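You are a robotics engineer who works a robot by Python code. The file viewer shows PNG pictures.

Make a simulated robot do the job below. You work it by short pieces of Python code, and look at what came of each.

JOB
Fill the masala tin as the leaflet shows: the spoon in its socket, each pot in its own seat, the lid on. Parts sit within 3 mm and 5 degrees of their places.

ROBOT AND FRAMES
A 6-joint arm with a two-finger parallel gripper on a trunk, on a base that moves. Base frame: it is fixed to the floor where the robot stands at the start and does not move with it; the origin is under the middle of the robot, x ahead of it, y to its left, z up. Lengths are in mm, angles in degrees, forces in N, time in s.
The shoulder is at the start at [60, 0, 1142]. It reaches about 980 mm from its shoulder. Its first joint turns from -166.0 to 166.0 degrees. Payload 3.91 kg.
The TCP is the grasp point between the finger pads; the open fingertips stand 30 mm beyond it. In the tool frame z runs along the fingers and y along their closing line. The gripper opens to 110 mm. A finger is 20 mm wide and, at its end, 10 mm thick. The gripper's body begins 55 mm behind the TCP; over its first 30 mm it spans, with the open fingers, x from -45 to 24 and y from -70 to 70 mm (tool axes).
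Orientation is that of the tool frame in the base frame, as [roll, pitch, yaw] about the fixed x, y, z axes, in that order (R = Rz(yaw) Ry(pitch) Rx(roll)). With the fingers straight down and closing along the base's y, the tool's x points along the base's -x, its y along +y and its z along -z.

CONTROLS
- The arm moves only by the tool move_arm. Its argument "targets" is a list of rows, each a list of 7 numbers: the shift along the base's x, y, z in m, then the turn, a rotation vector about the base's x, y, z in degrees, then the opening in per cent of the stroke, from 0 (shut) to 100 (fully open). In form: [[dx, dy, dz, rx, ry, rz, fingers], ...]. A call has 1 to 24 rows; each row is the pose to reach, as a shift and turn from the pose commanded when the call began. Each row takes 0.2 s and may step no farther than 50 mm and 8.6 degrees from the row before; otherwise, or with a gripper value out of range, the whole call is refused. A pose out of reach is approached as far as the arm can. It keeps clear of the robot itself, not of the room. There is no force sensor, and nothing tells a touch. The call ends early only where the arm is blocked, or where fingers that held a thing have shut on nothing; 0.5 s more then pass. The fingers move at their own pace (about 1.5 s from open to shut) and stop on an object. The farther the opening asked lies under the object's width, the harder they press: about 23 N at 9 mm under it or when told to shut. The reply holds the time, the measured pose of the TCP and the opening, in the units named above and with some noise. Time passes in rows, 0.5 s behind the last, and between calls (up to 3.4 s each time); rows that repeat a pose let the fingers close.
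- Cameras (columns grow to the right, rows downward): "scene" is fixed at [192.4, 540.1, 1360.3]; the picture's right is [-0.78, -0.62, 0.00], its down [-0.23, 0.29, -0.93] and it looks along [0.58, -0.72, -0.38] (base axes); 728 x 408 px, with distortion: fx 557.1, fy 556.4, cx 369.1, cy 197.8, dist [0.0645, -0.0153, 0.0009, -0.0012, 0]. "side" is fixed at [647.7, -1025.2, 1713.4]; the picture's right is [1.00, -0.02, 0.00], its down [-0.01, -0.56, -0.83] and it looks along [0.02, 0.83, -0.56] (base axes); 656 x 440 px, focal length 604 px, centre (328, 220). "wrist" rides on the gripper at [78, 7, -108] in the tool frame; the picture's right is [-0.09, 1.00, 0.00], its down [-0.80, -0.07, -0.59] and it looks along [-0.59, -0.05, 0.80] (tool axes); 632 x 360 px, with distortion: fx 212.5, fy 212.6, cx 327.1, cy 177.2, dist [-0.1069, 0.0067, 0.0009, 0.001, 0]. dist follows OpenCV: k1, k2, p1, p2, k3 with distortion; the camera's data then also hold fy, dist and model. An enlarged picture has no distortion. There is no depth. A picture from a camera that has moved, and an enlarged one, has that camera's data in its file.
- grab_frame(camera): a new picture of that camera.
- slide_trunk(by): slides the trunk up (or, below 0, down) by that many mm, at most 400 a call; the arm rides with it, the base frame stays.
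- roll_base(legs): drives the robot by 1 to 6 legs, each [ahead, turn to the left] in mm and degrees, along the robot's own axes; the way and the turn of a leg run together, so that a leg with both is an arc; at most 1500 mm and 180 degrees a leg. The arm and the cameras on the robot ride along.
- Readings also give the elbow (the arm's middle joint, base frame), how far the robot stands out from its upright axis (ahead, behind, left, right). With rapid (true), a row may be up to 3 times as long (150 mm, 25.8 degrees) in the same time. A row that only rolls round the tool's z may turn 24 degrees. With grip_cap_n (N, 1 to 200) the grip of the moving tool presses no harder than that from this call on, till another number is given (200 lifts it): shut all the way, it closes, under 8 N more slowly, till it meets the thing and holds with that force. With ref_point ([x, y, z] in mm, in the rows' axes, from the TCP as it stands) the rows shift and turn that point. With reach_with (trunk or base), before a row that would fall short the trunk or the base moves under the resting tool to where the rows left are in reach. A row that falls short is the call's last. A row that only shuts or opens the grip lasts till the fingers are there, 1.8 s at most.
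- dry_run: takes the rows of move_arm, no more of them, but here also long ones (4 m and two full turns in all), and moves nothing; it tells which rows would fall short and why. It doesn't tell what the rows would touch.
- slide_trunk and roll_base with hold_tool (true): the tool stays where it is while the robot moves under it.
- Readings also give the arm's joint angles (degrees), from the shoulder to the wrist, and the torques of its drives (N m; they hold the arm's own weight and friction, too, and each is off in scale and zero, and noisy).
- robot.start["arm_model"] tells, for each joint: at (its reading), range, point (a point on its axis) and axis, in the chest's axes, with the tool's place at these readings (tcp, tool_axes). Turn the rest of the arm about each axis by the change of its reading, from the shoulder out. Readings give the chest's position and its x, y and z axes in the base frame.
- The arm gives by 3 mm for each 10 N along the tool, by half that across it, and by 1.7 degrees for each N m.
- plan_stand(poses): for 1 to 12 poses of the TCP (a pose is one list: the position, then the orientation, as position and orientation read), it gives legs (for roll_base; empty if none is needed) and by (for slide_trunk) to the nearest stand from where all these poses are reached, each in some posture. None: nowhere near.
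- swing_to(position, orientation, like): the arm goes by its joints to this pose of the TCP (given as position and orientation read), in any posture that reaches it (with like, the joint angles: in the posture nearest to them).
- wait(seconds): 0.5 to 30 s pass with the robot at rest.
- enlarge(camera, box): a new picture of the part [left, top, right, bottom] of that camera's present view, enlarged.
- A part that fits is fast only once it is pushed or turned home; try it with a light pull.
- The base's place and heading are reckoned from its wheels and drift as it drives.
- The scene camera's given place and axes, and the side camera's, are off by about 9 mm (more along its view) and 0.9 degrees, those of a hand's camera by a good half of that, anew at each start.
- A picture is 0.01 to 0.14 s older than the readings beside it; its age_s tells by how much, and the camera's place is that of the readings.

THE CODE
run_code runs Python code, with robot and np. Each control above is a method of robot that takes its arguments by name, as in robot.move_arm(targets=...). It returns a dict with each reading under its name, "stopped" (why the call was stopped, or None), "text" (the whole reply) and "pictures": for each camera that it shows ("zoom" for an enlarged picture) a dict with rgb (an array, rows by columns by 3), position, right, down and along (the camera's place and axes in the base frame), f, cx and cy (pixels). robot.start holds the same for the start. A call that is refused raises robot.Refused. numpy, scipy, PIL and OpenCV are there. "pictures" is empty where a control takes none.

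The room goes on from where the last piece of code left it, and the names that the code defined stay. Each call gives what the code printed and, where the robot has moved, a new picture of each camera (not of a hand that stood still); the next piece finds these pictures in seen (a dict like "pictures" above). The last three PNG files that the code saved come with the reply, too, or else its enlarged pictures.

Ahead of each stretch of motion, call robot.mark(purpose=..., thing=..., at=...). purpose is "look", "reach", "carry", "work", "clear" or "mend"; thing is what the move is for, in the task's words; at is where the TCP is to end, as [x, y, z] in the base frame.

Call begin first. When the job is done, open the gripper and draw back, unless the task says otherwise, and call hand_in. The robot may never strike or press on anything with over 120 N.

Request:
begin()

```text
The code runs in /workdir/runs/start0.
time_s: 0.0
position: [396.3, -165.3, 1242.6]
orientation: [180.0, 0.0, 180.0]
width: 110.0
joint angles: [26.3, -3.2, 0.0, 113.9, 0.0, 69.3, -26.3]
joint torques: [-0.46, -6.82, -0.42, -10.73, 0.04, 0.07, -0.02]
elbow: [72.0, -4.5, 1544.1]
trunk travel left (down, up): [-567.0, 43.0]
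robot x, y, heading: [2.1, 0.0, 0.1]
stands out: [448.0, 260.0, 263.0, 263.0]
chest position: [0.5, -0.8, 1141.7]
chest axes: [[1.0, 0.0, 0.0], [0.0, 1.0, 0.0], [0.0, 0.0, 1.0]]
at 0 s; pictures: scene, wrist, side
```

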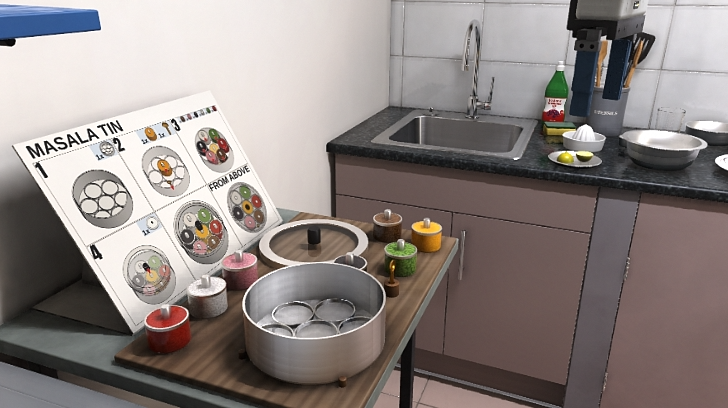

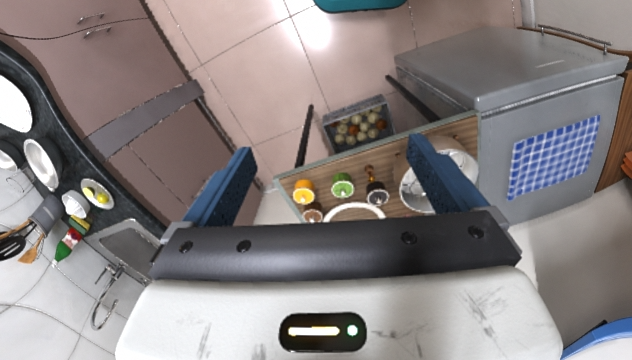

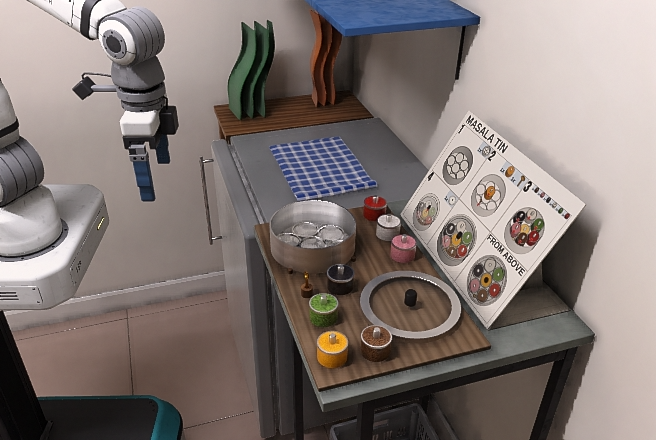

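```python
print(robot.start.keys())
print(robot.start['arm_model'])
from PIL import Image
def sv(p,name): Image.fromarray(p['rgb']).save(name)
r=robot.enlarge(camera='scene',box=[0,80,300,340]); sv(r['pictures']['zoom'],'a.png')
print({k:v for k,v in r['pictures']['zoom'].items() if k!='rgb'}, r['pictures']['zoom']['rgb'].shape)
r=robot.enlarge(camera='side',box=[390,100,600,340]); sv(r['pictures']['zoom'],'b.png')
r=robot.enlarge(camera='side',box=[250,180,490,400]); sv(r['pictures']['zoom'],'c.png')
```

```text
dict_keys(['stopped', 'text', 'time_s', 'position', 'orientation', 'width', 'joint angles', 'joint torques', 'elbow', 'trunk travel left (down, up)', 'robot x, y, heading', 'stands out', 'chest position', 'chest axes', 'pictures', 'arm_model'])
{'at': [26.29, -3.22, 0.0, 113.93, 0.0, 69.29, -26.29], 'range': [[-164.0, 164.0], [-84.0, 118.0], [0.0, 0.0], [2.0, 147.0], [-164.0, 164.0], [-115.0, 115.0], [-172.0, 172.0]], 'point': [[60.0, 0.0, -159.8], [60.0, 0.0, 0.2], [53.9, 3.0, 120.0], [73.6, -6.8, 401.6], [184.9, -61.8, 395.1], [395.9, -166.0, 306.2], [395.9, -166.0, 236.2]], 'axis': [[0.0, 0.0, -1.0], [0.443, 0.8965, 0.0], [0.0, 0.0, 0.0], [0.443, 0.8965, 0.0], [0.8386, -0.4143, -0.3536], [0.4429, 0.8965, 0.0], [0.0, 0.0, -1.0]], 'slides': [False, False, False, False, False, False, False], 'tcp': [395.9, -166.0, 101.2], 'tool_axes': [[-1.0, 0.0, 0.0], [0.0, 1.0, 0.0], [0.0, 0.0, -1.0]]}
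{'position': array([ 192.4,  540.1, 1360.3]), 'right': array([-0.7825, -0.6227,  0.    ]), 'down': array([-0.2346,  0.2948, -0.9263]), 'along': array([ 0.5768, -0.7248, -0.3767]), 'f': 878.9, 'cx': 592.5, 'cy': 185.3, 'age_s': 0.047} (409, 728, 3)
at 0 s; pictures: a.png, b.png, c.png
```

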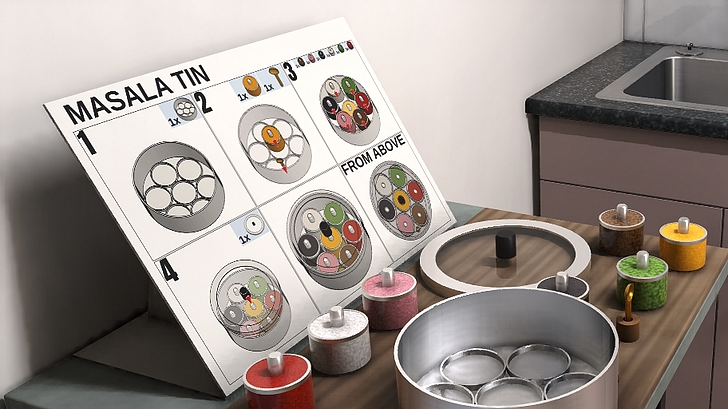

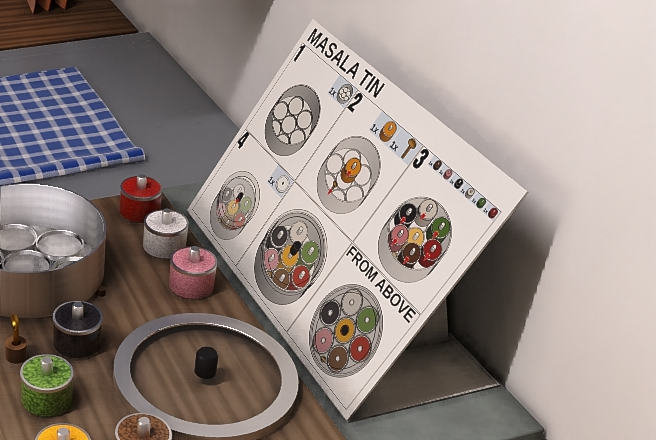

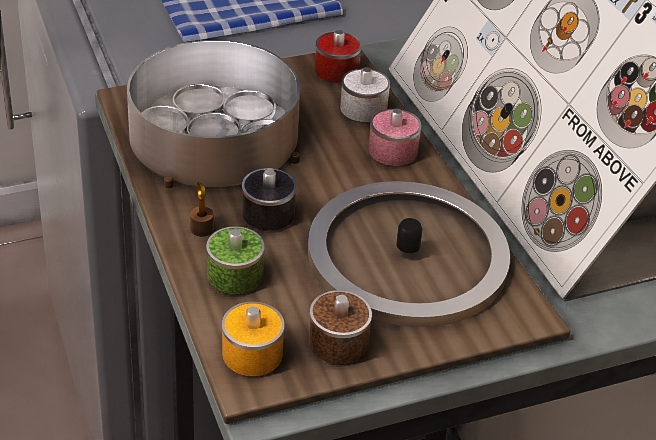

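```python
import cv2
Z={}
def zoom(cam,box,name=None):
    r=robot.enlarge(camera=cam,box=box); p=r['pictures']['zoom']
    if name: sv(p,name+'.png'); Z[name]=p
    return p
zoom('scene',[120,110,230,205],'a')
zoom('side',[455,150,535,225],'b')
zoom('side',[450,240,530,315],'c')
```

```text
at 0 s; pictures: a.png, b.png, c.png
```

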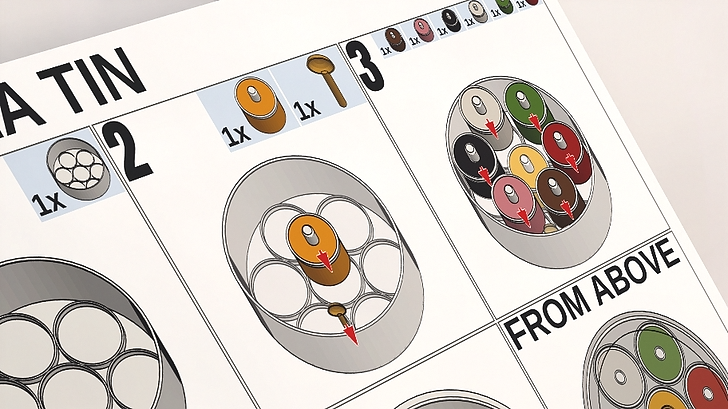

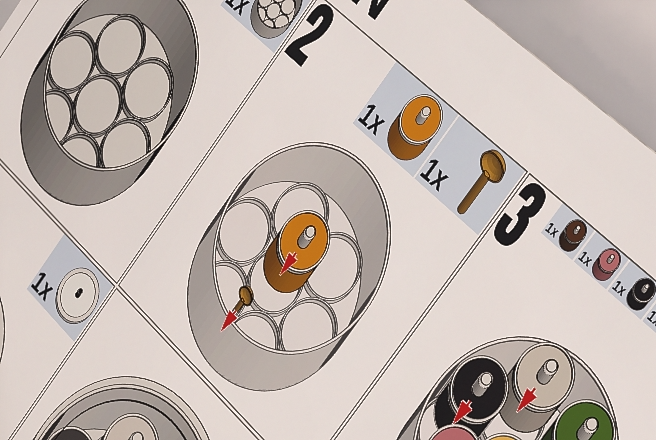

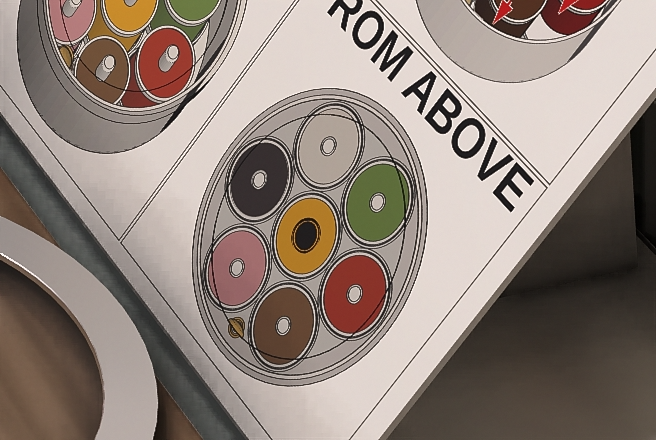

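```python
zoom('scene',[235,250,405,390],'a')
zoom('side',[260,190,370,280],'b')
zoom('side',[280,255,370,335],'c')
```

```text
at 0 s; pictures: a.png, b.png, c.png
```

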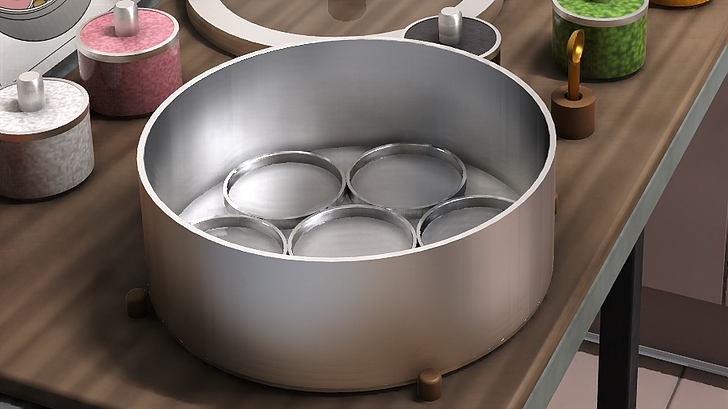

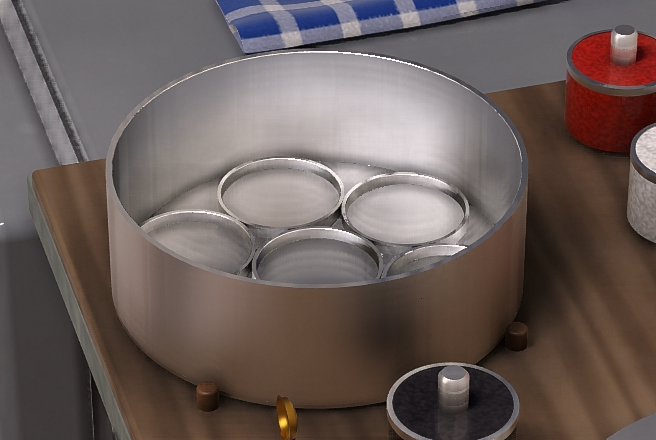

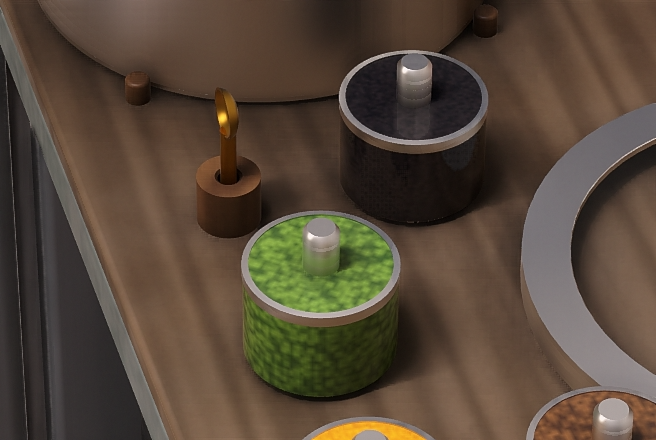

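```python
zoom('wrist',[390,130,500,230],'a')
zoom('wrist',[280,150,400,230],'b')
zoom('scene',[370,245,420,305],'c')
for c in ['scene','side','wrist']:
    print(c,{k:v for k,v in robot.start['pictures'][c].items() if k!='rgb'})
```

```text
scene {'position': array([ 192.4,  540.1, 1360.3]), 'right': array([-0.7825, -0.6227,  0.    ]), 'down': array([-0.2346,  0.2948, -0.9263]), 'along': array([ 0.5768, -0.7248, -0.3767]), 'f': 557.1, 'cx': 369.1, 'cy': 197.8, 'fy': 556.4, 'dist': array([ 0.0645, -0.0153,  0.0009, -0.0012,  0.    ]), 'model': 'radial', 'age_s': 0.047}
side {'position': array([  647.7, -1025.2,  1713.4]), 'right': array([ 0.9998, -0.0192,  0.    ]), 'down': array([-0.0108, -0.5633, -0.8262]), 'along': array([ 0.0159,  0.826 , -0.5634]), 'f': 604.4, 'cx': 328.0, 'cy': 220.0, 'age_s': 0.04}
wrist {'position': array([ 318.5, -158.5, 1351.6]), 'right': array([8.750e-02, 9.961e-01, 4.000e-04]), 'down': array([ 0.8011, -0.0706,  0.5942]), 'along': array([ 0.592 , -0.0518, -0.8042]), 'f': 212.5, 'cx': 327.1, 'cy': 177.2, 'fy': 212.6, 'dist': array([-0.1069,  0.0067,  0.0009,  0.001 ,  0.    ]), 'model': 'radial', 'age_s': 0.032}
at 0 s; pictures: a.png, b.png, c.png
```

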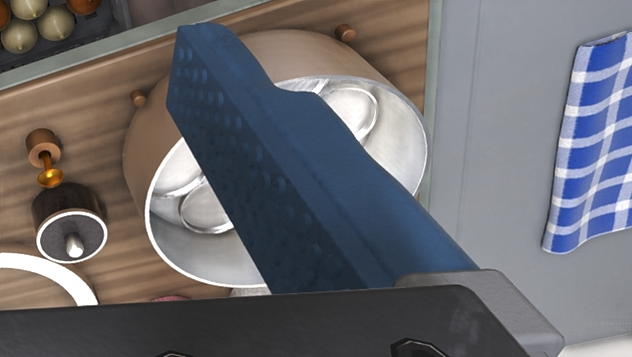

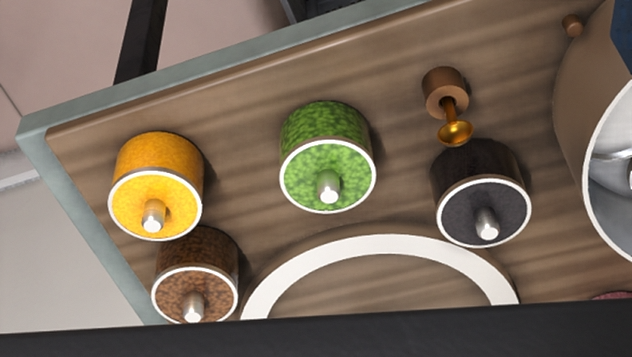

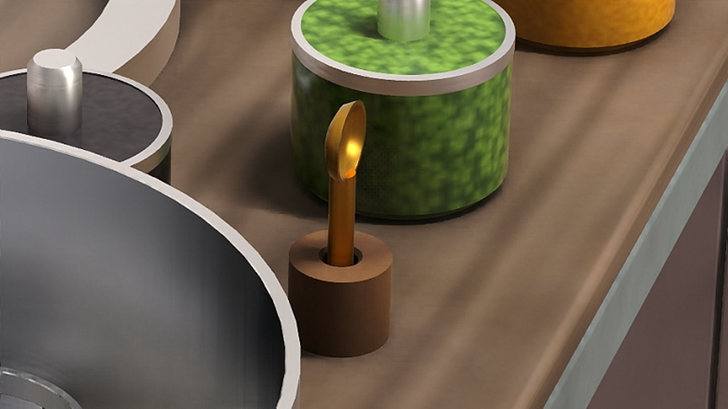

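```python
from scipy.spatial.transform import Rotation as Rot
from scipy.optimize import least_squares
def Rm(p): return np.array([p['right'],p['down'],p['along']],float)
def norm_xy(p,uv):
    uv=np.atleast_2d(np.array(uv,float))
    if 'dist' in p and p['dist'] is not None:
        K=np.array([[p['f'],0,p['cx']],[0,p.get('fy',p['f']),p['cy']],[0,0,1]])
        return cv2.undistortPointsIter(uv[:,None,:],K,np.array(p['dist']),None,None,(3,100,1e-10))[:,0]
    return (uv-[p['cx'],p['cy']])/p['f']
def ray(p,uv):
    n=norm_xy(p,uv)[0]; d=Rm(p).T@np.array([n[0],n[1],1]); return np.array(p['position'],float),d/np.linalg.norm(d)
def tri(obs):
    A=np.zeros((3,3));b=np.zeros(3);rs=[ray(p,uv) for p,uv in obs]
    for o,d in rs:
        M=np.eye(3)-np.outer(d,d);A+=M;b+=M@o
    X=np.linalg.solve(A,b)
    return X,[float(np.linalg.norm(np.cross(X-o,d))) for o,d in rs]
def onz(p,uv,z):
    o,d=ray(p,uv); return o+d*(z-o[2])/d[2]
def proj(p,X):
    X=np.atleast_2d(X); c=(X-np.array(p['position']))@Rm(p).T; x=c[:,0]/c[:,2];y=c[:,1]/c[:,2]
    if 'dist' in p and p['dist'] is not None:
        k1,k2,p1,p2,k3=p['dist'];r2=x*x+y*y;g=1+k1*r2+k2*r2**2+k3*r2**3
        x,y=x*g+2*p1*x*y+p2*(r2+2*x*x),y*g+p1*(r2+2*y*y)+2*p2*x*y
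    return np.stack([x*p['f']+p['cx'],y*p.get('fy',p['f'])+p['cy']],1)
S=robot.start['pictures']
pts={'red':((165,307),(375,198)),'white':((205,277),(389,217)),'pink':((239,253),(404,237)),'black':((349,255),(341,267)),'green':((401,241),(323,297)),'yellow':((427,219),(333,335)),'brown':((388,211),(377,329)),'lid':((314,229),(411,292)),'spoon':((394,260),(306,271))}
P0={}
for k,(a,b) in pts.items():
    X,e=tri([(S['scene'],a),(S['side'],b)]);P0[k]=X;print(k,X.round(1),np.round(e,1),proj(S['wrist'],X).round(1))
def mosaic(cam,box,sc=6):
    # undistorted high-res picture of the box
    base=robot.grab_frame(camera=cam)['pictures'][cam]
    H,W=base['rgb'].shape[:2]; tw,th=W/sc,H/sc
    l,t,r,b=box
    nx=max(1,int(np.ceil((r-l-tw)/(tw*0.85)))+1);ny=max(1,int(np.ceil((b-t-th)/(th*0.85)))+1)
    n=norm_xy(base,[[l,t],[r,t],[l,b],[r,b]]);f=base['f']*sc
    x0,y0=n.min(0);x1,y1=n.max(0)
    w,h=int((x1-x0)*f),int((y1-y0)*f);cx,cy=-x0*f,-y0*f
    acc=np.zeros((h,w,3),np.float32);wt=np.zeros((h,w),np.float32)
    for xx in np.linspace(l,max(l,r-tw),nx):
        for yy in np.linspace(t,max(t,b-th),ny):
            xx=min(xx,W-tw);yy=min(yy,H-th)
            p=robot.enlarge(camera=cam,box=[xx,yy,xx+tw,yy+th])['pictures']['zoom']
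            s=f/p['f'];M=np.array([[s,0,cx-s*p['cx']],[0,s,cy-s*p['cy']]])
            hh,ww=p['rgb'].shape[:2]
            m=np.minimum.outer(np.minimum(np.arange(hh),np.arange(hh)[::-1]),np.minimum(np.arange(ww),np.arange(ww)[::-1])).astype(np.float32)**3
            m=cv2.warpAffine(m,M,(w,h));acc+=cv2.warpAffine(p['rgb'].astype(np.float32),M,(w,h),flags=cv2.INTER_CUBIC,borderMode=cv2.BORDER_REPLICATE)*m[...,None];wt+=m
    q={k:p[k] for k in ['position','right','down','along']};q.update(f=f,cx=cx,cy=cy,rgb=np.clip(acc/np.maximum(wt,1e-6)[...,None],0,255).astype(np.uint8),cam=cam)
    return q
import time;t=time.time()
M={}
M['scene0']=mosaic('scene',[110,195,470,400],5);print(time.time()-t)
M['side0']=mosaic('side',[250,185,500,400],5)
M['wrist0']=mosaic('wrist',[265,105,500,232],5);print(time.time()-t)
for k in M: sv(M[k],k+'.png');print(k,M[k]['rgb'].shape)
```

```text
red [790.4 209.2 942.1] [8.7 8.7] [[466.5 214.5]]
white [816.1 128.5 940.9] [8.7 8.7] [[438.  222.5]]
pink [840.1  48.6 940.2] [7.3 7.3] [[410.3 229.7]]
black [698.9 -55.4 940.5] [7.4 7.4] [[379.2 197.6]]
green [ 662.  -147.   940.9] [8.3 8.3] [[343.6 189.3]]
yellow [ 678.  -249.5  940.9] [7.5 7.5] [[304.1 196.7]]
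brown [ 756.7 -235.2  940.2] [6.7 6.7] [[313.5 217.1]]
lid [ 834.9 -115.7  923.5] [6.8 6.8] [[355.7 228.1]]
spoon [627.3 -77.1 947.5] [6.6 6.6] [[372.5 177.9]]
4.69500994682312
10.585496664047241
scene0 (1015, 1780, 3)
side0 (1075, 1250, 3)
wrist0 (697, 1271, 3)
at 0 s; pictures: scene0.png, side0.png, wrist0.png
```

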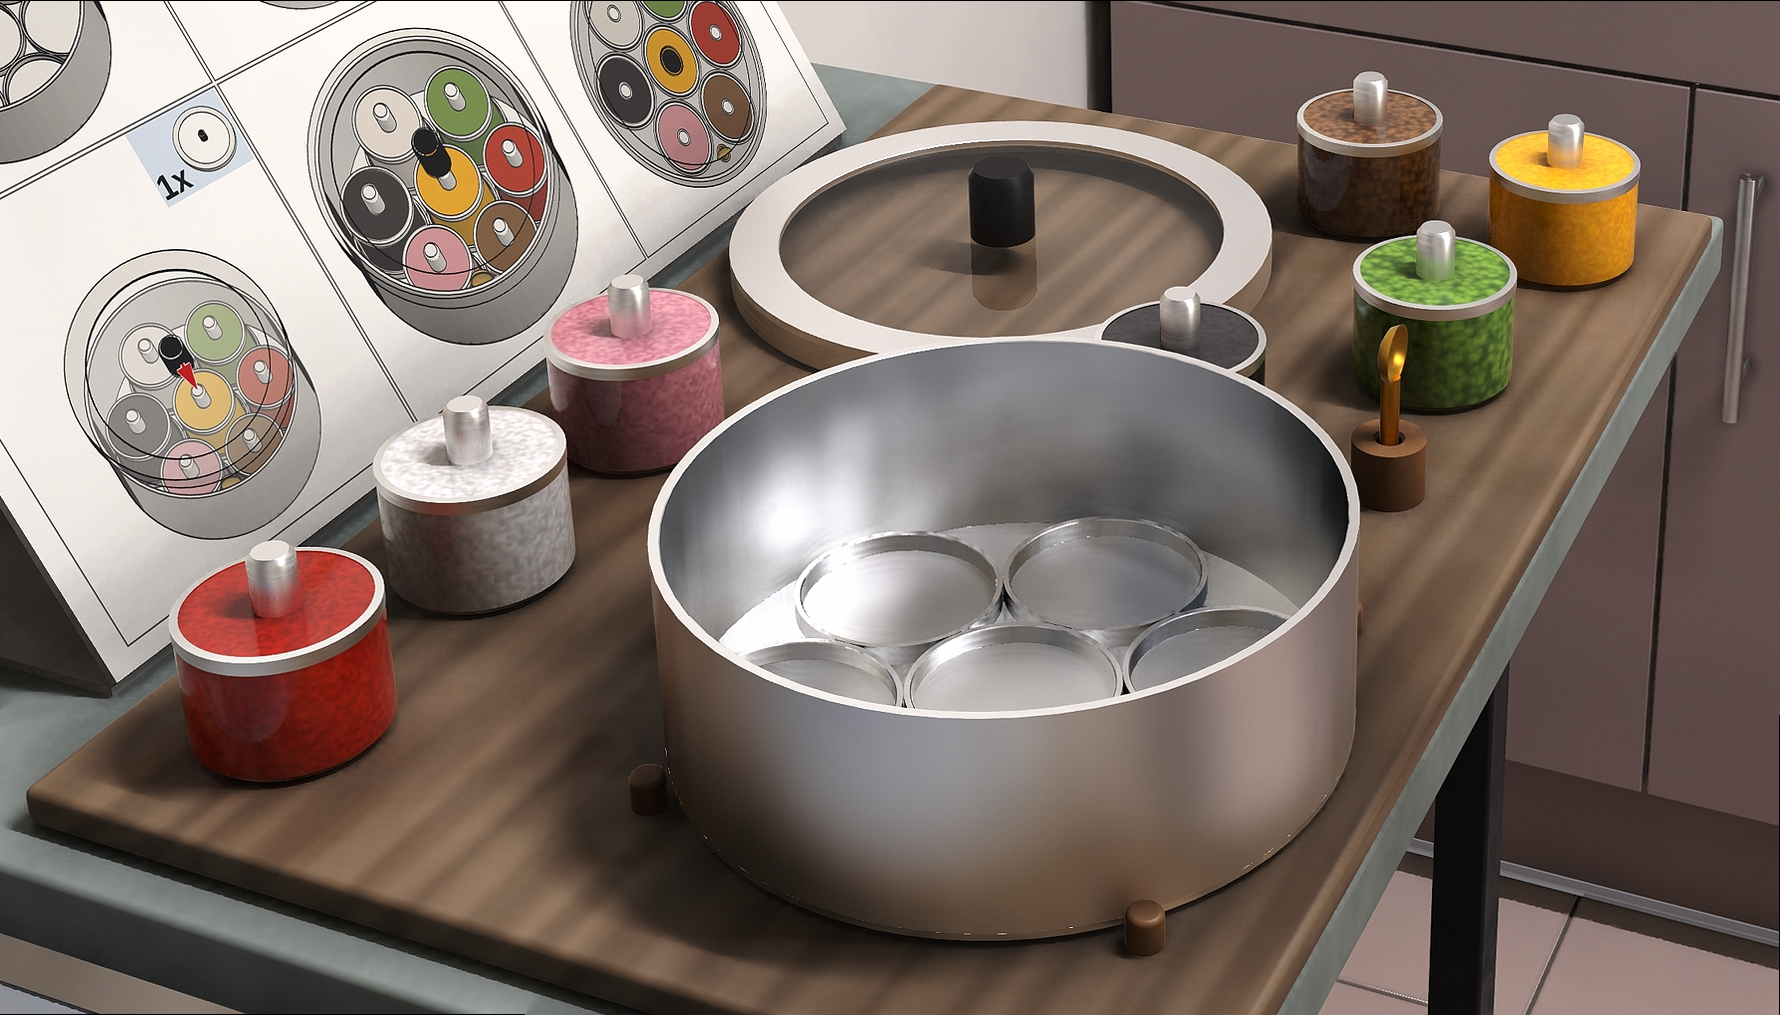

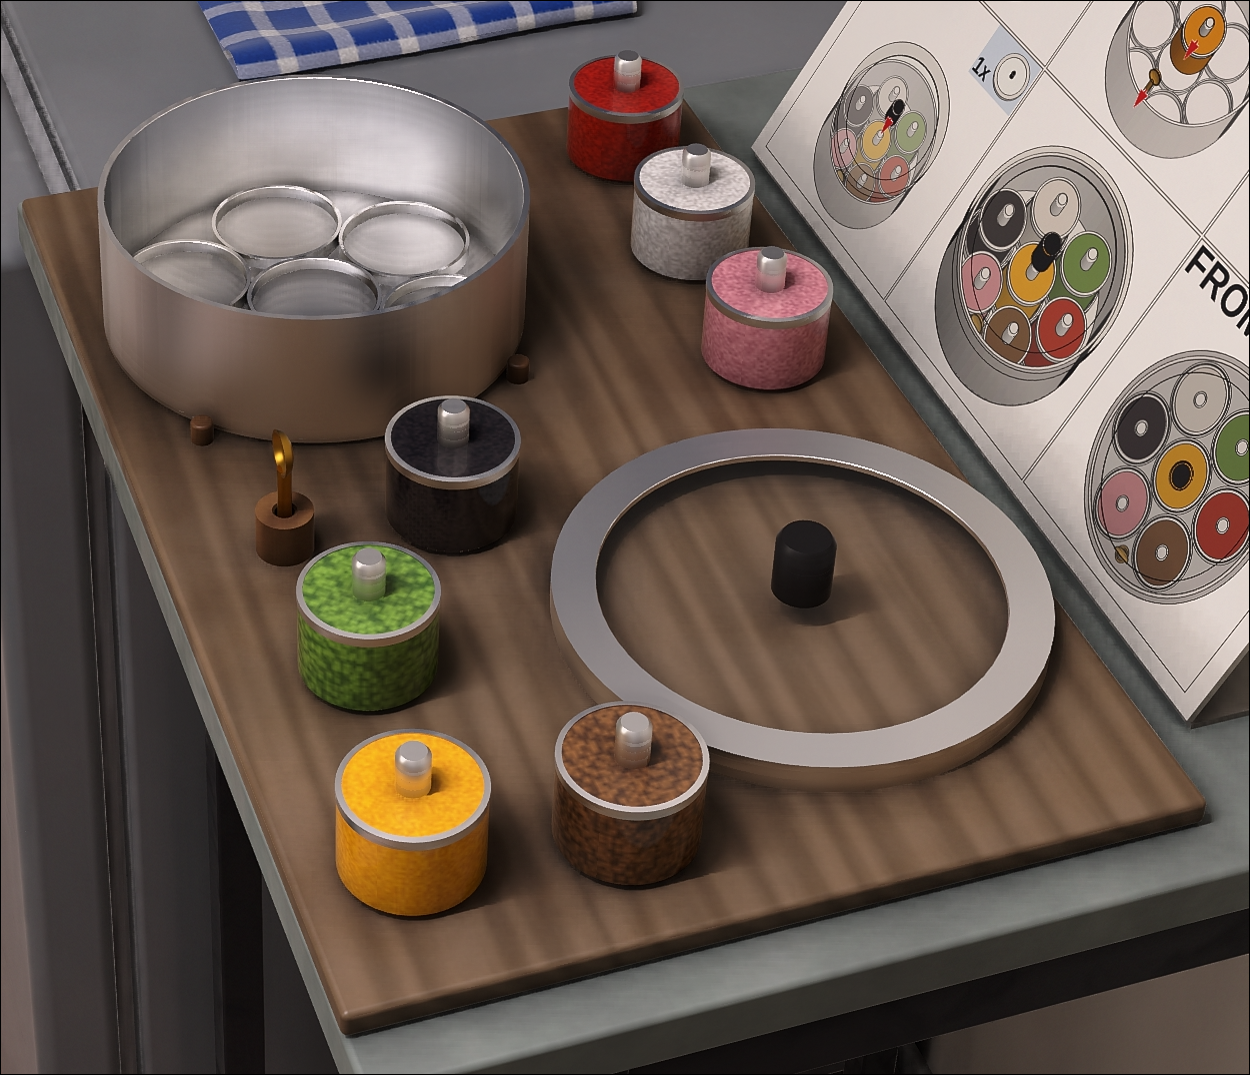

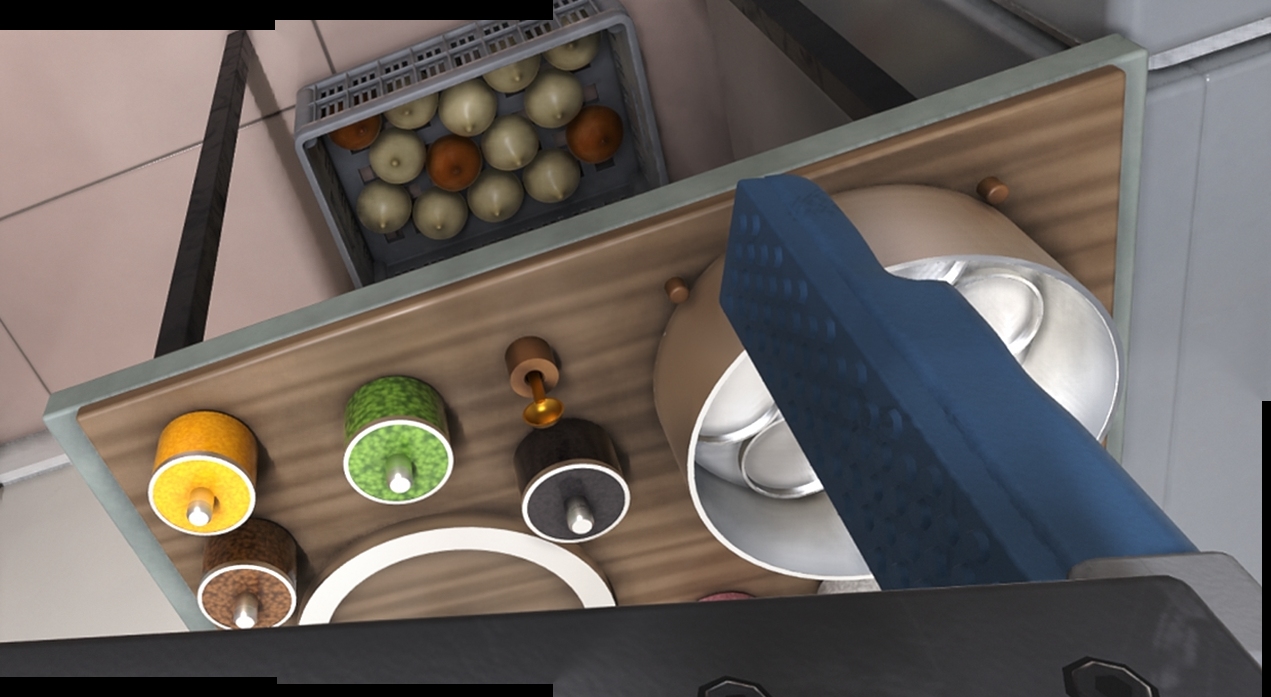

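```python
M['sceneg0']=mosaic('scene',[545,10,667,135],6)
M['sideg0']=mosaic('side',[90,100,200,210],6)
M['wristg0']=mosaic('wrist',[170,110,510,250],3)
for k in ['sceneg0','sideg0','wristg0']: sv(M[k],k+'.png');print(k,M[k]['rgb'].shape)
r=robot.grab_frame(camera='wrist');print(r['text'], r.keys())
for i in range(5):
    r=robot.grab_frame(camera='wrist');p=r['pictures']['wrist'];print(p['position'],p['right'],p['along'])
```

```text
sceneg0 (743, 716, 3)
sideg0 (660, 660, 3)
wristg0 (468, 1124, 3)
taken dict_keys(['stopped', 'text', 'taken', 'pictures'])
[ 318.5 -158.5 1351.6] [8.750e-02 9.961e-01 4.000e-04] [ 0.592  -0.0518 -0.8042]
[ 318.5 -158.5 1351.6] [8.750e-02 9.961e-01 4.000e-04] [ 0.592  -0.0518 -0.8042]
[ 318.5 -158.5 1351.6] [8.750e-02 9.961e-01 4.000e-04] [ 0.592  -0.0518 -0.8042]
[ 318.5 -158.5 1351.6] [8.750e-02 9.961e-01 4.000e-04] [ 0.592  -0.0518 -0.8042]
[ 318.5 -158.5 1351.6] [8.750e-02 9.961e-01 4.000e-04] [ 0.592  -0.0518 -0.8042]
at 0 s; pictures: sceneg0.png, sideg0.png, wristg0.png
```

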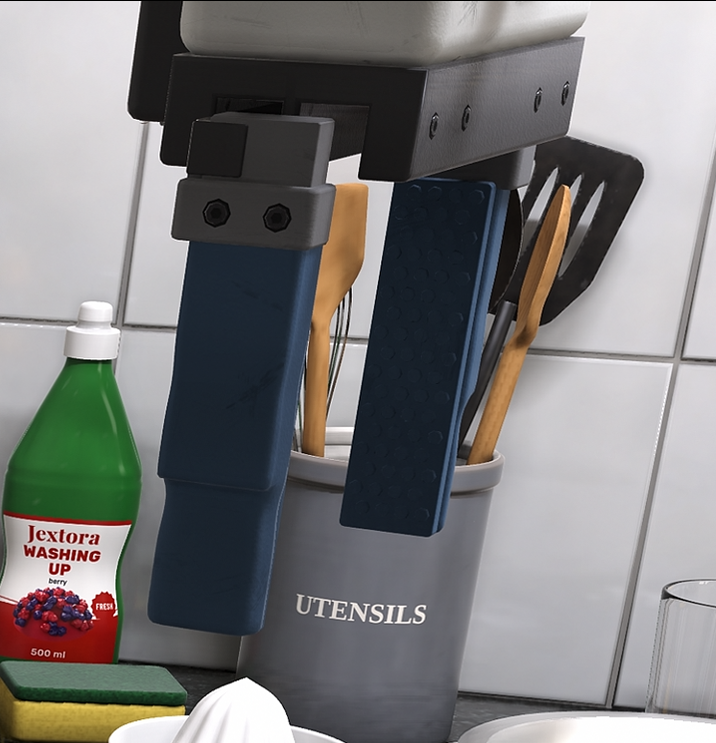

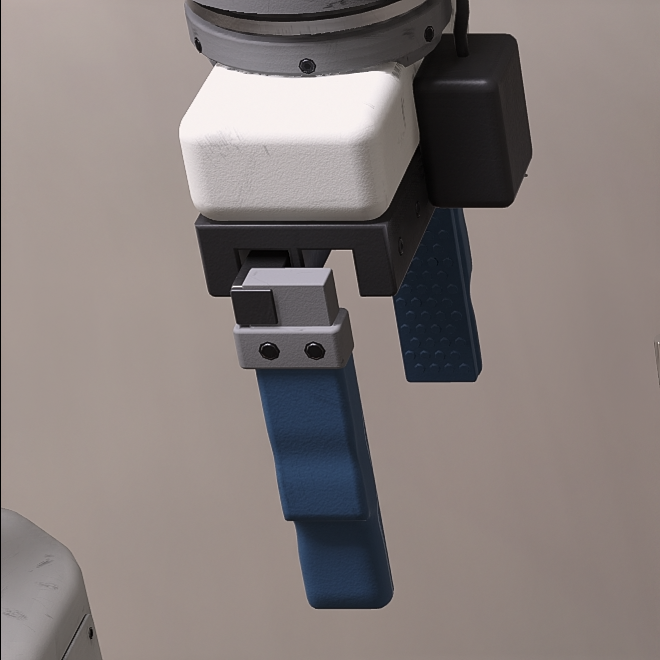

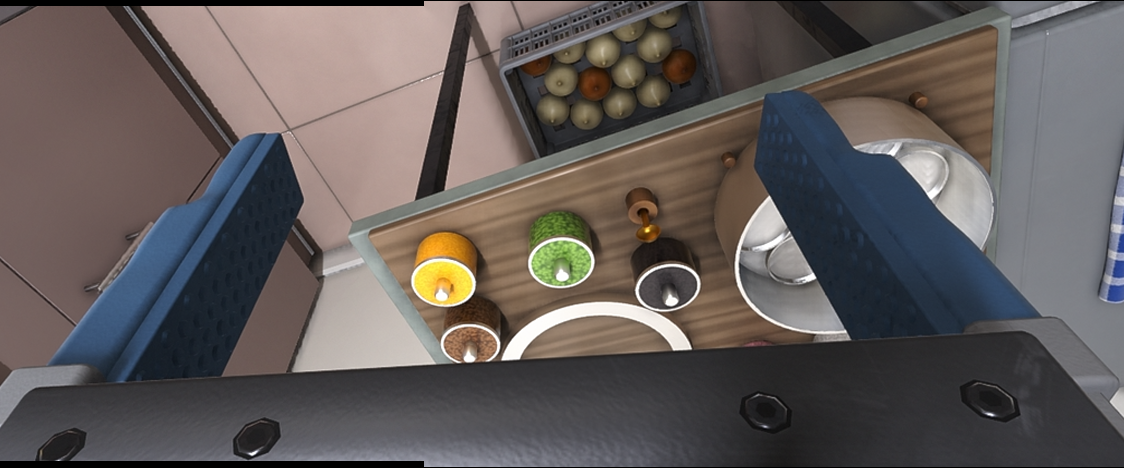

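```python
def Rtool(o): return Rot.from_euler('xyz',o,degrees=True).as_matrix()
T0=(np.array(robot.start['position']),Rtool(robot.start['orientation']))
w=S['wrist'];print(T0[1].T@(w['position']-T0[0]),Rm(w)@T0[1])
def corr(p,c):
    # c: rotvec (deg, camera axes), shift (camera axes)
    R=Rm(p);q=dict(p);R2=Rot.from_rotvec(np.radians(c[:3])).as_matrix()@R
    q['right'],q['down'],q['along']=R2;q['position']=np.array(p['position'])+R.T@c[3:6];return q
obs={'scene0':dict(red=(271,550),white=(465,403),pink=(628,281),black=(1180,293),green=(1436,227),yellow=(1566,120),brown=(1370,77),lid=(1001,166),spoon=(1398,325),pegA=(1146,910)),
'side0':dict(red=(628,56),white=(697,149),pink=(772,253),black=(453,404),green=(369,555),yellow=(413,750),brown=(634,720),lid=(805,535),spoon=(278,432),pegC=(201,421)),
'wrist0':dict(yellow=(198,517),green=(400,484),black=(582,524),brown=(244,620),pegC=(679,294),pegA=(996,194))}
gob=[('sceneg0',(-10,-55,30),(340,524)),('sceneg0',(10,-55,30),(432,537)),('sideg0',(10,55,30),(406,381)),('sideg0',(-10,55,30),(476,381)),
('wristg0',(10,-55,30),(281,133)),('wristg0',(-10,-55,30),(304,202)),('wristg0',(10,55,30),(765,94)),('wristg0',(-10,55,30),(755,168))]
names=sorted({n for v in obs.values() for n in v});ci={'scene':0,'side':1,'wrist':2}
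X0=np.array([tri([(M[k],v[n]) for k,v in obs.items() if n in v])[0] for n in names])
pots=['yellow','brown','pink','black','white','green','red']
def res(x,show=False):
    C=x[:18].reshape(3,6);X=dict(zip(names,x[18:].reshape(-1,3)));r=[]
    for k,v in obs.items():
        q=corr(M[k],C[ci[M[k]['cam']]])
        for n,uv in v.items():
            e=proj(q,X[n])[0]-uv;r+=list(e/1.0)
            if show:print(k,n,e.round(1))
    for k,t,uv in gob:
        q=corr(M[k],C[ci[M[k]['cam']]]);e=proj(q,T0[0]+T0[1]@t)[0]-uv;r+=list(e/2.0)
        if show:print(k,t,e.round(1))
    for i in range(3):
        s=1 if i<2 else .55
        r+=list(C[i,:3]/(0.6*s))+list(C[i,3:]/(np.array([5,5,9])*s))
    z=np.array([X[n][2] for n in pots]);r+=list((z-z.mean())/0.1)
    return np.array(r)
s=least_squares(res,np.r_[np.zeros(18),X0.ravel()]);res(s.x,True)
C0=s.x[:18].reshape(3,6);print(C0.round(2));P1=dict(zip(names,s.x[18:].reshape(-1,3)))
sd=np.sqrt(np.diag(np.linalg.inv(s.jac.T@s.jac)))
for i,n in enumerate(names):print(n,P1[n].round(1),sd[18+3*i:21+3*i].round(1))
M['leafs']=mosaic('scene',[5,85,290,340],6)
M['leafd']=mosaic('side',[395,105,590,335],6)
sv(M['leafs'],'a.png');sv(M['leafd'],'b.png')
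```

```text
[  77.8    6.8 -109. ] [[-8.750e-02  9.961e-01 -4.000e-04]
 [-8.011e-01 -7.060e-02 -5.942e-01]
 [-5.920e-01 -5.180e-02  8.042e-01]]
scene0 red [-0.  -0.2]
scene0 white [-0.1  0.1]
scene0 pink [ 0.2 -0.2]
scene0 black [-0.1  0.7]
scene0 green [-0.5 -0.2]
scene0 yellow [ 0.2 -0.4]
scene0 brown [ 0.2 -0.1]
scene0 lid [0.3 0.2]
scene0 spoon [0.2 0.1]
scene0 pegA [-0.1 -0. ]
side0 red [-0.2 -0.1]
side0 white [-0.1  0.4]
side0 pink [ 0.1 -0.5]
side0 black [-0.2  0.8]
side0 green [-0.2  0.3]
side0 yellow [ 0.1 -0.5]
side0 brown [-0.2  0.2]
side0 lid [ 0.3 -0.2]
side0 spoon [ 0.2 -0.1]
side0 pegC [ 0.2 -0.2]
wrist0 yellow [-0.2 -0. ]
wrist0 green [-0.2 -0.5]
wrist0 black [0.1 0.5]
wrist0 brown [0.4 0.6]
wrist0 pegC [-0.2 -0.3]
wrist0 pegA [-0.  -0.1]
sceneg0 (-10, -55, 30) [-1.2  0.1]
sceneg0 (10, -55, 30) [ 1.1 -0.4]
sideg0 (10, 55, 30) [-0.6  0. ]
sideg0 (-10, 55, 30) [ 0.7 -0.1]
wristg0 (10, -55, 30) [-0.1 -1.8]
wristg0 (-10, -55, 30) [1.3 0.1]
wristg0 (10, 55, 30) [ 0.6 -0.8]
wristg0 (-10, 55, 30) [-1.8  1.9]
[[-0.23 -0.58  0.35 -5.25 -2.28 -2.75]
 [-0.18 -0.49  0.38  1.69 -1.63  7.36]
 [ 0.34  0.12  0.11 -1.66 -3.15  7.88]]
black [704.4 -60.5 949.5] [2.2 1.9 2. ]
brown [ 761.6 -240.5  949.4] [2.5 1.9 2. ]
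green [ 668.9 -151.5  949.5] [2.  1.6 2. ]
lid [ 840.5 -121.4  932. ] [3.1 2.1 2.2]
pegA [559.8 125.4 902.1] [1.7 2.5 2.4]
pegC [600.3 -11.6 902.8] [1.8 2.1 2.4]
pink [847.2  44.1 949.4] [3.3 2.5 2. ]
red [798.7 205.9 949.4] [3.1 3.2 2. ]
spoon [634.1 -81.7 953.2] [1.8 1.7 1.9]
white [823.2 125.1 949.5] [3.2 2.8 2. ]
yellow [ 682.7 -254.1  949.4] [2.  1.7 2. ]
at 0 s; pictures: a.png, b.png
```

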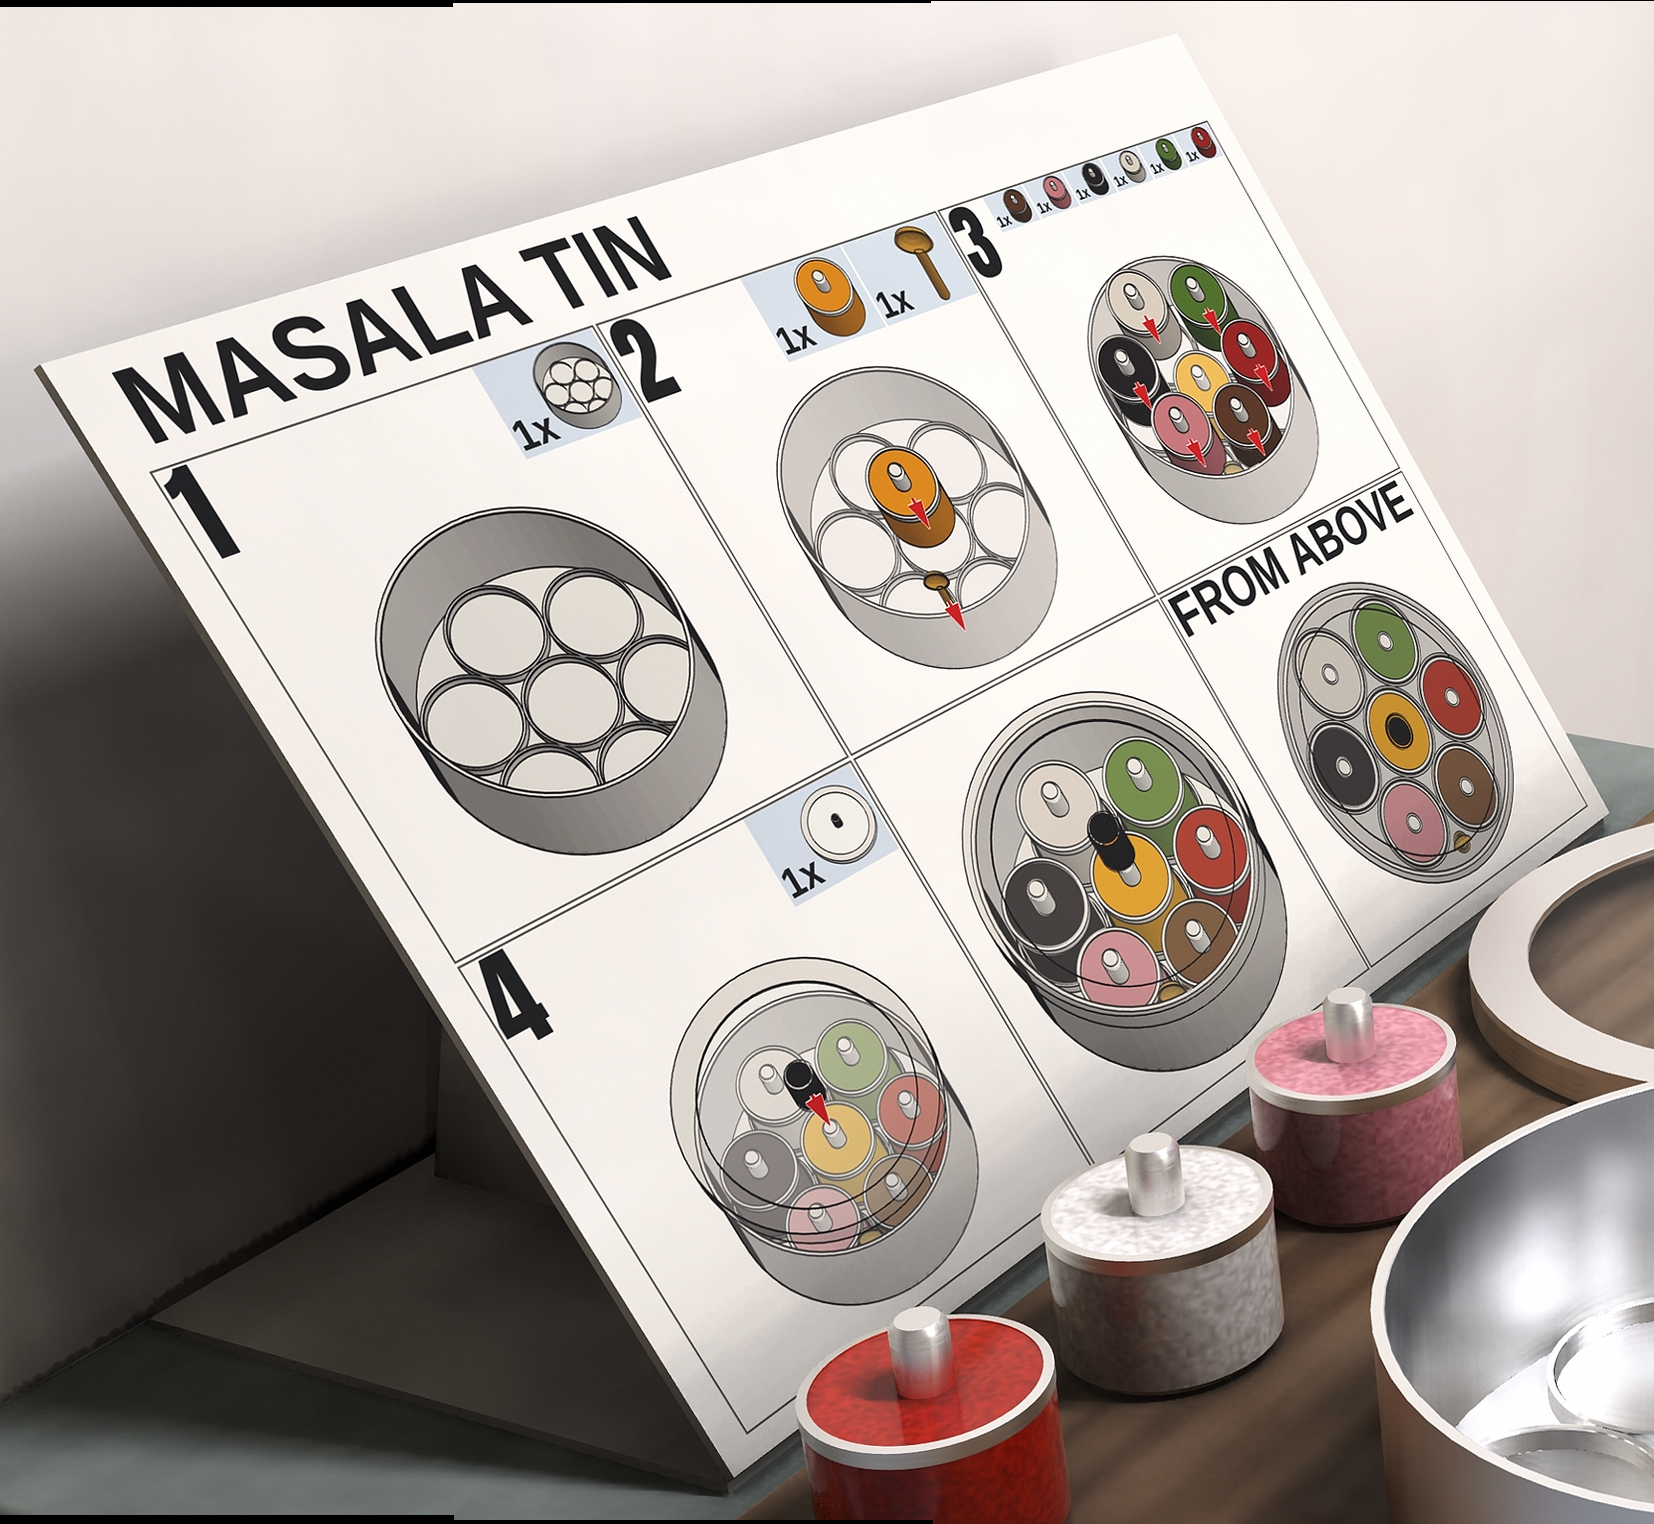

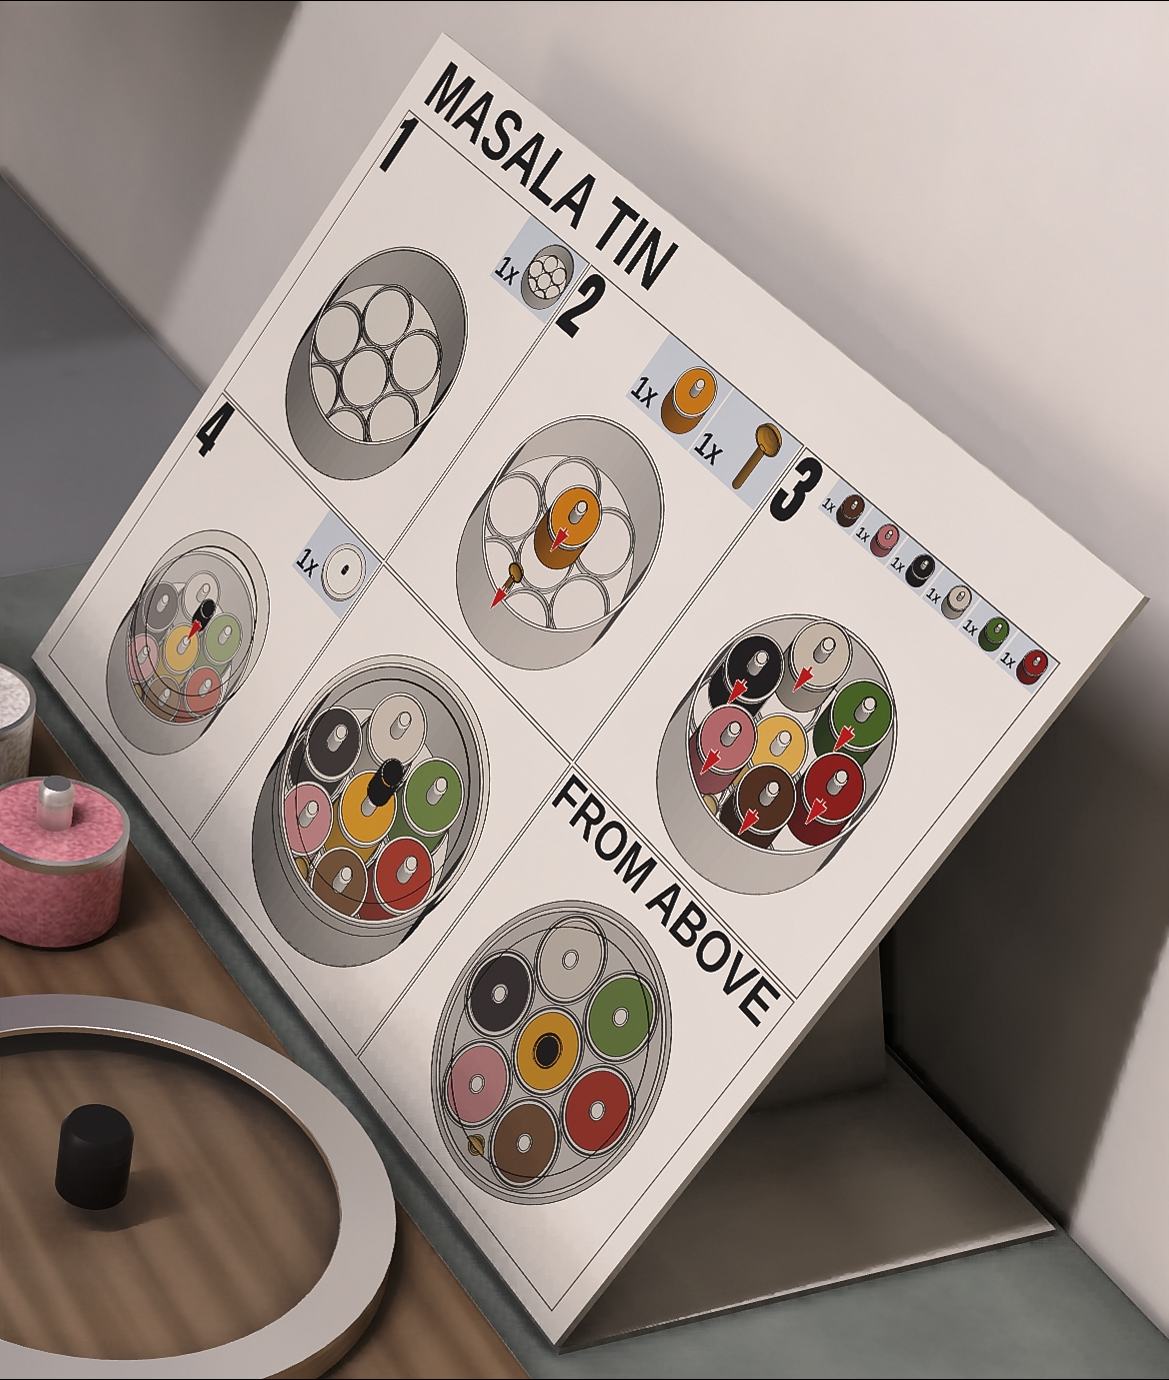

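```python
obs['leafs']=dict(L1=(41,364),L2=(1177,34),L3=(1608,812),L4=(735,1477),F1=(150.5,472),F2=(1207,121.5),F3=(1587,805),F4=(746.5,1432.5))
obs['leafd']=dict(L1=(442,33),L2=(1143,596),L3=(556,1344),L4=(32,656),F1=(409.5,110.5),F2=(1060.5,657),F3=(552,1310),F4=(49,655.5))
names=sorted({n for v in obs.values() for n in v})
X0=np.array([tri([(M[k],v[n]) for k,v in obs.items() if n in v])[0] for n in names])
s=least_squares(res,np.r_[np.zeros(18),X0.ravel()]);print(np.abs(s.fun).max())
C0=s.x[:18].reshape(3,6);print(C0.round(2));P1=dict(zip(names,s.x[18:].reshape(-1,3)))
sd=np.sqrt(np.diag(np.linalg.inv(s.jac.T@s.jac)))
for i,n in enumerate(names):print(n,P1[n].round(1),sd[18+3*i:21+3*i].round(1))
Wd=np.linalg.norm(P1['F1']-P1['F2']);Hd=np.linalg.norm(P1['F1']-P1['F4']);print(Wd,Hd)
ims=[]
for k in ['leafs','leafd']:
    sc=6
    H=cv2.getPerspectiveTransform(np.float32([obs[k]['F%d'%i] for i in (1,2,3,4)]),np.float32([[0,0],[Wd*sc,0],[Wd*sc,Hd*sc],[0,Hd*sc]]))
    ims.append(cv2.warpPerspective(M[k]['rgb'],H,(int(Wd*sc),int(Hd*sc)),flags=cv2.INTER_CUBIC))
h,w=ims[0].shape[:2]
Image.fromarray(np.hstack([i[h//2:,2*w//3:] for i in ims])).save('a.png')
Image.fromarray(np.hstack([i[:h//2,w//3:2*w//3] for i in ims])).save('b.png')
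```

```text
1.5986961667233572
[[-0.29 -0.6   0.36 -4.77 -1.73 -1.12]
 [-0.23 -0.39  0.35  3.09 -0.9   9.64]
 [ 0.34  0.15  0.12 -1.58 -3.15  7.85]]
F1 [ 994.   250.  1117.9] [3.8 3.3 1.3]
F2 [1108.3 -131.4 1118.7] [4.3 2.3 1.6]
F3 [ 983.3 -169.2  893.1] [3.7 2.  2.4]
F4 [868.8 212.8 893.2] [3.2 2.9 2.2]
L1 [1005.7  263.1 1144.1] [3.8 3.4 1.2]
L2 [1125.3 -135.9 1143.9] [4.4 2.3 1.6]
L3 [ 983.3 -178.6  887.2] [3.7 2.  2.4]
L4 [862.8 220.4 887.4] [3.2 3.  2.3]
black [703.6 -60.8 950.2] [2.  1.6 1.8]
brown [ 760.7 -240.6  950.2] [2.3 1.6 1.8]
green [ 668.3 -151.6  950.2] [1.8 1.4 1.8]
lid [ 839.3 -121.6  932.9] [2.8 1.8 2. ]
pegA [559.4 124.7 902.8] [1.6 2.2 2.2]
pegC [599.6 -12.1 903.9] [1.6 1.7 2. ]
pink [845.9  43.6 950.2] [2.9 2.2 1.8]
red [797.3 205.1 950.2] [2.7 2.8 1.8]
spoon [633.5 -81.9 953.9] [1.6 1.5 1.7]
white [821.8 124.4 950.2] [2.8 2.5 1.8]
yellow [ 682.1 -254.1  950.2] [1.9 1.5 1.8]
398.1396584717066 259.97126509464675
at 0 s; pictures: a.png, b.png
```

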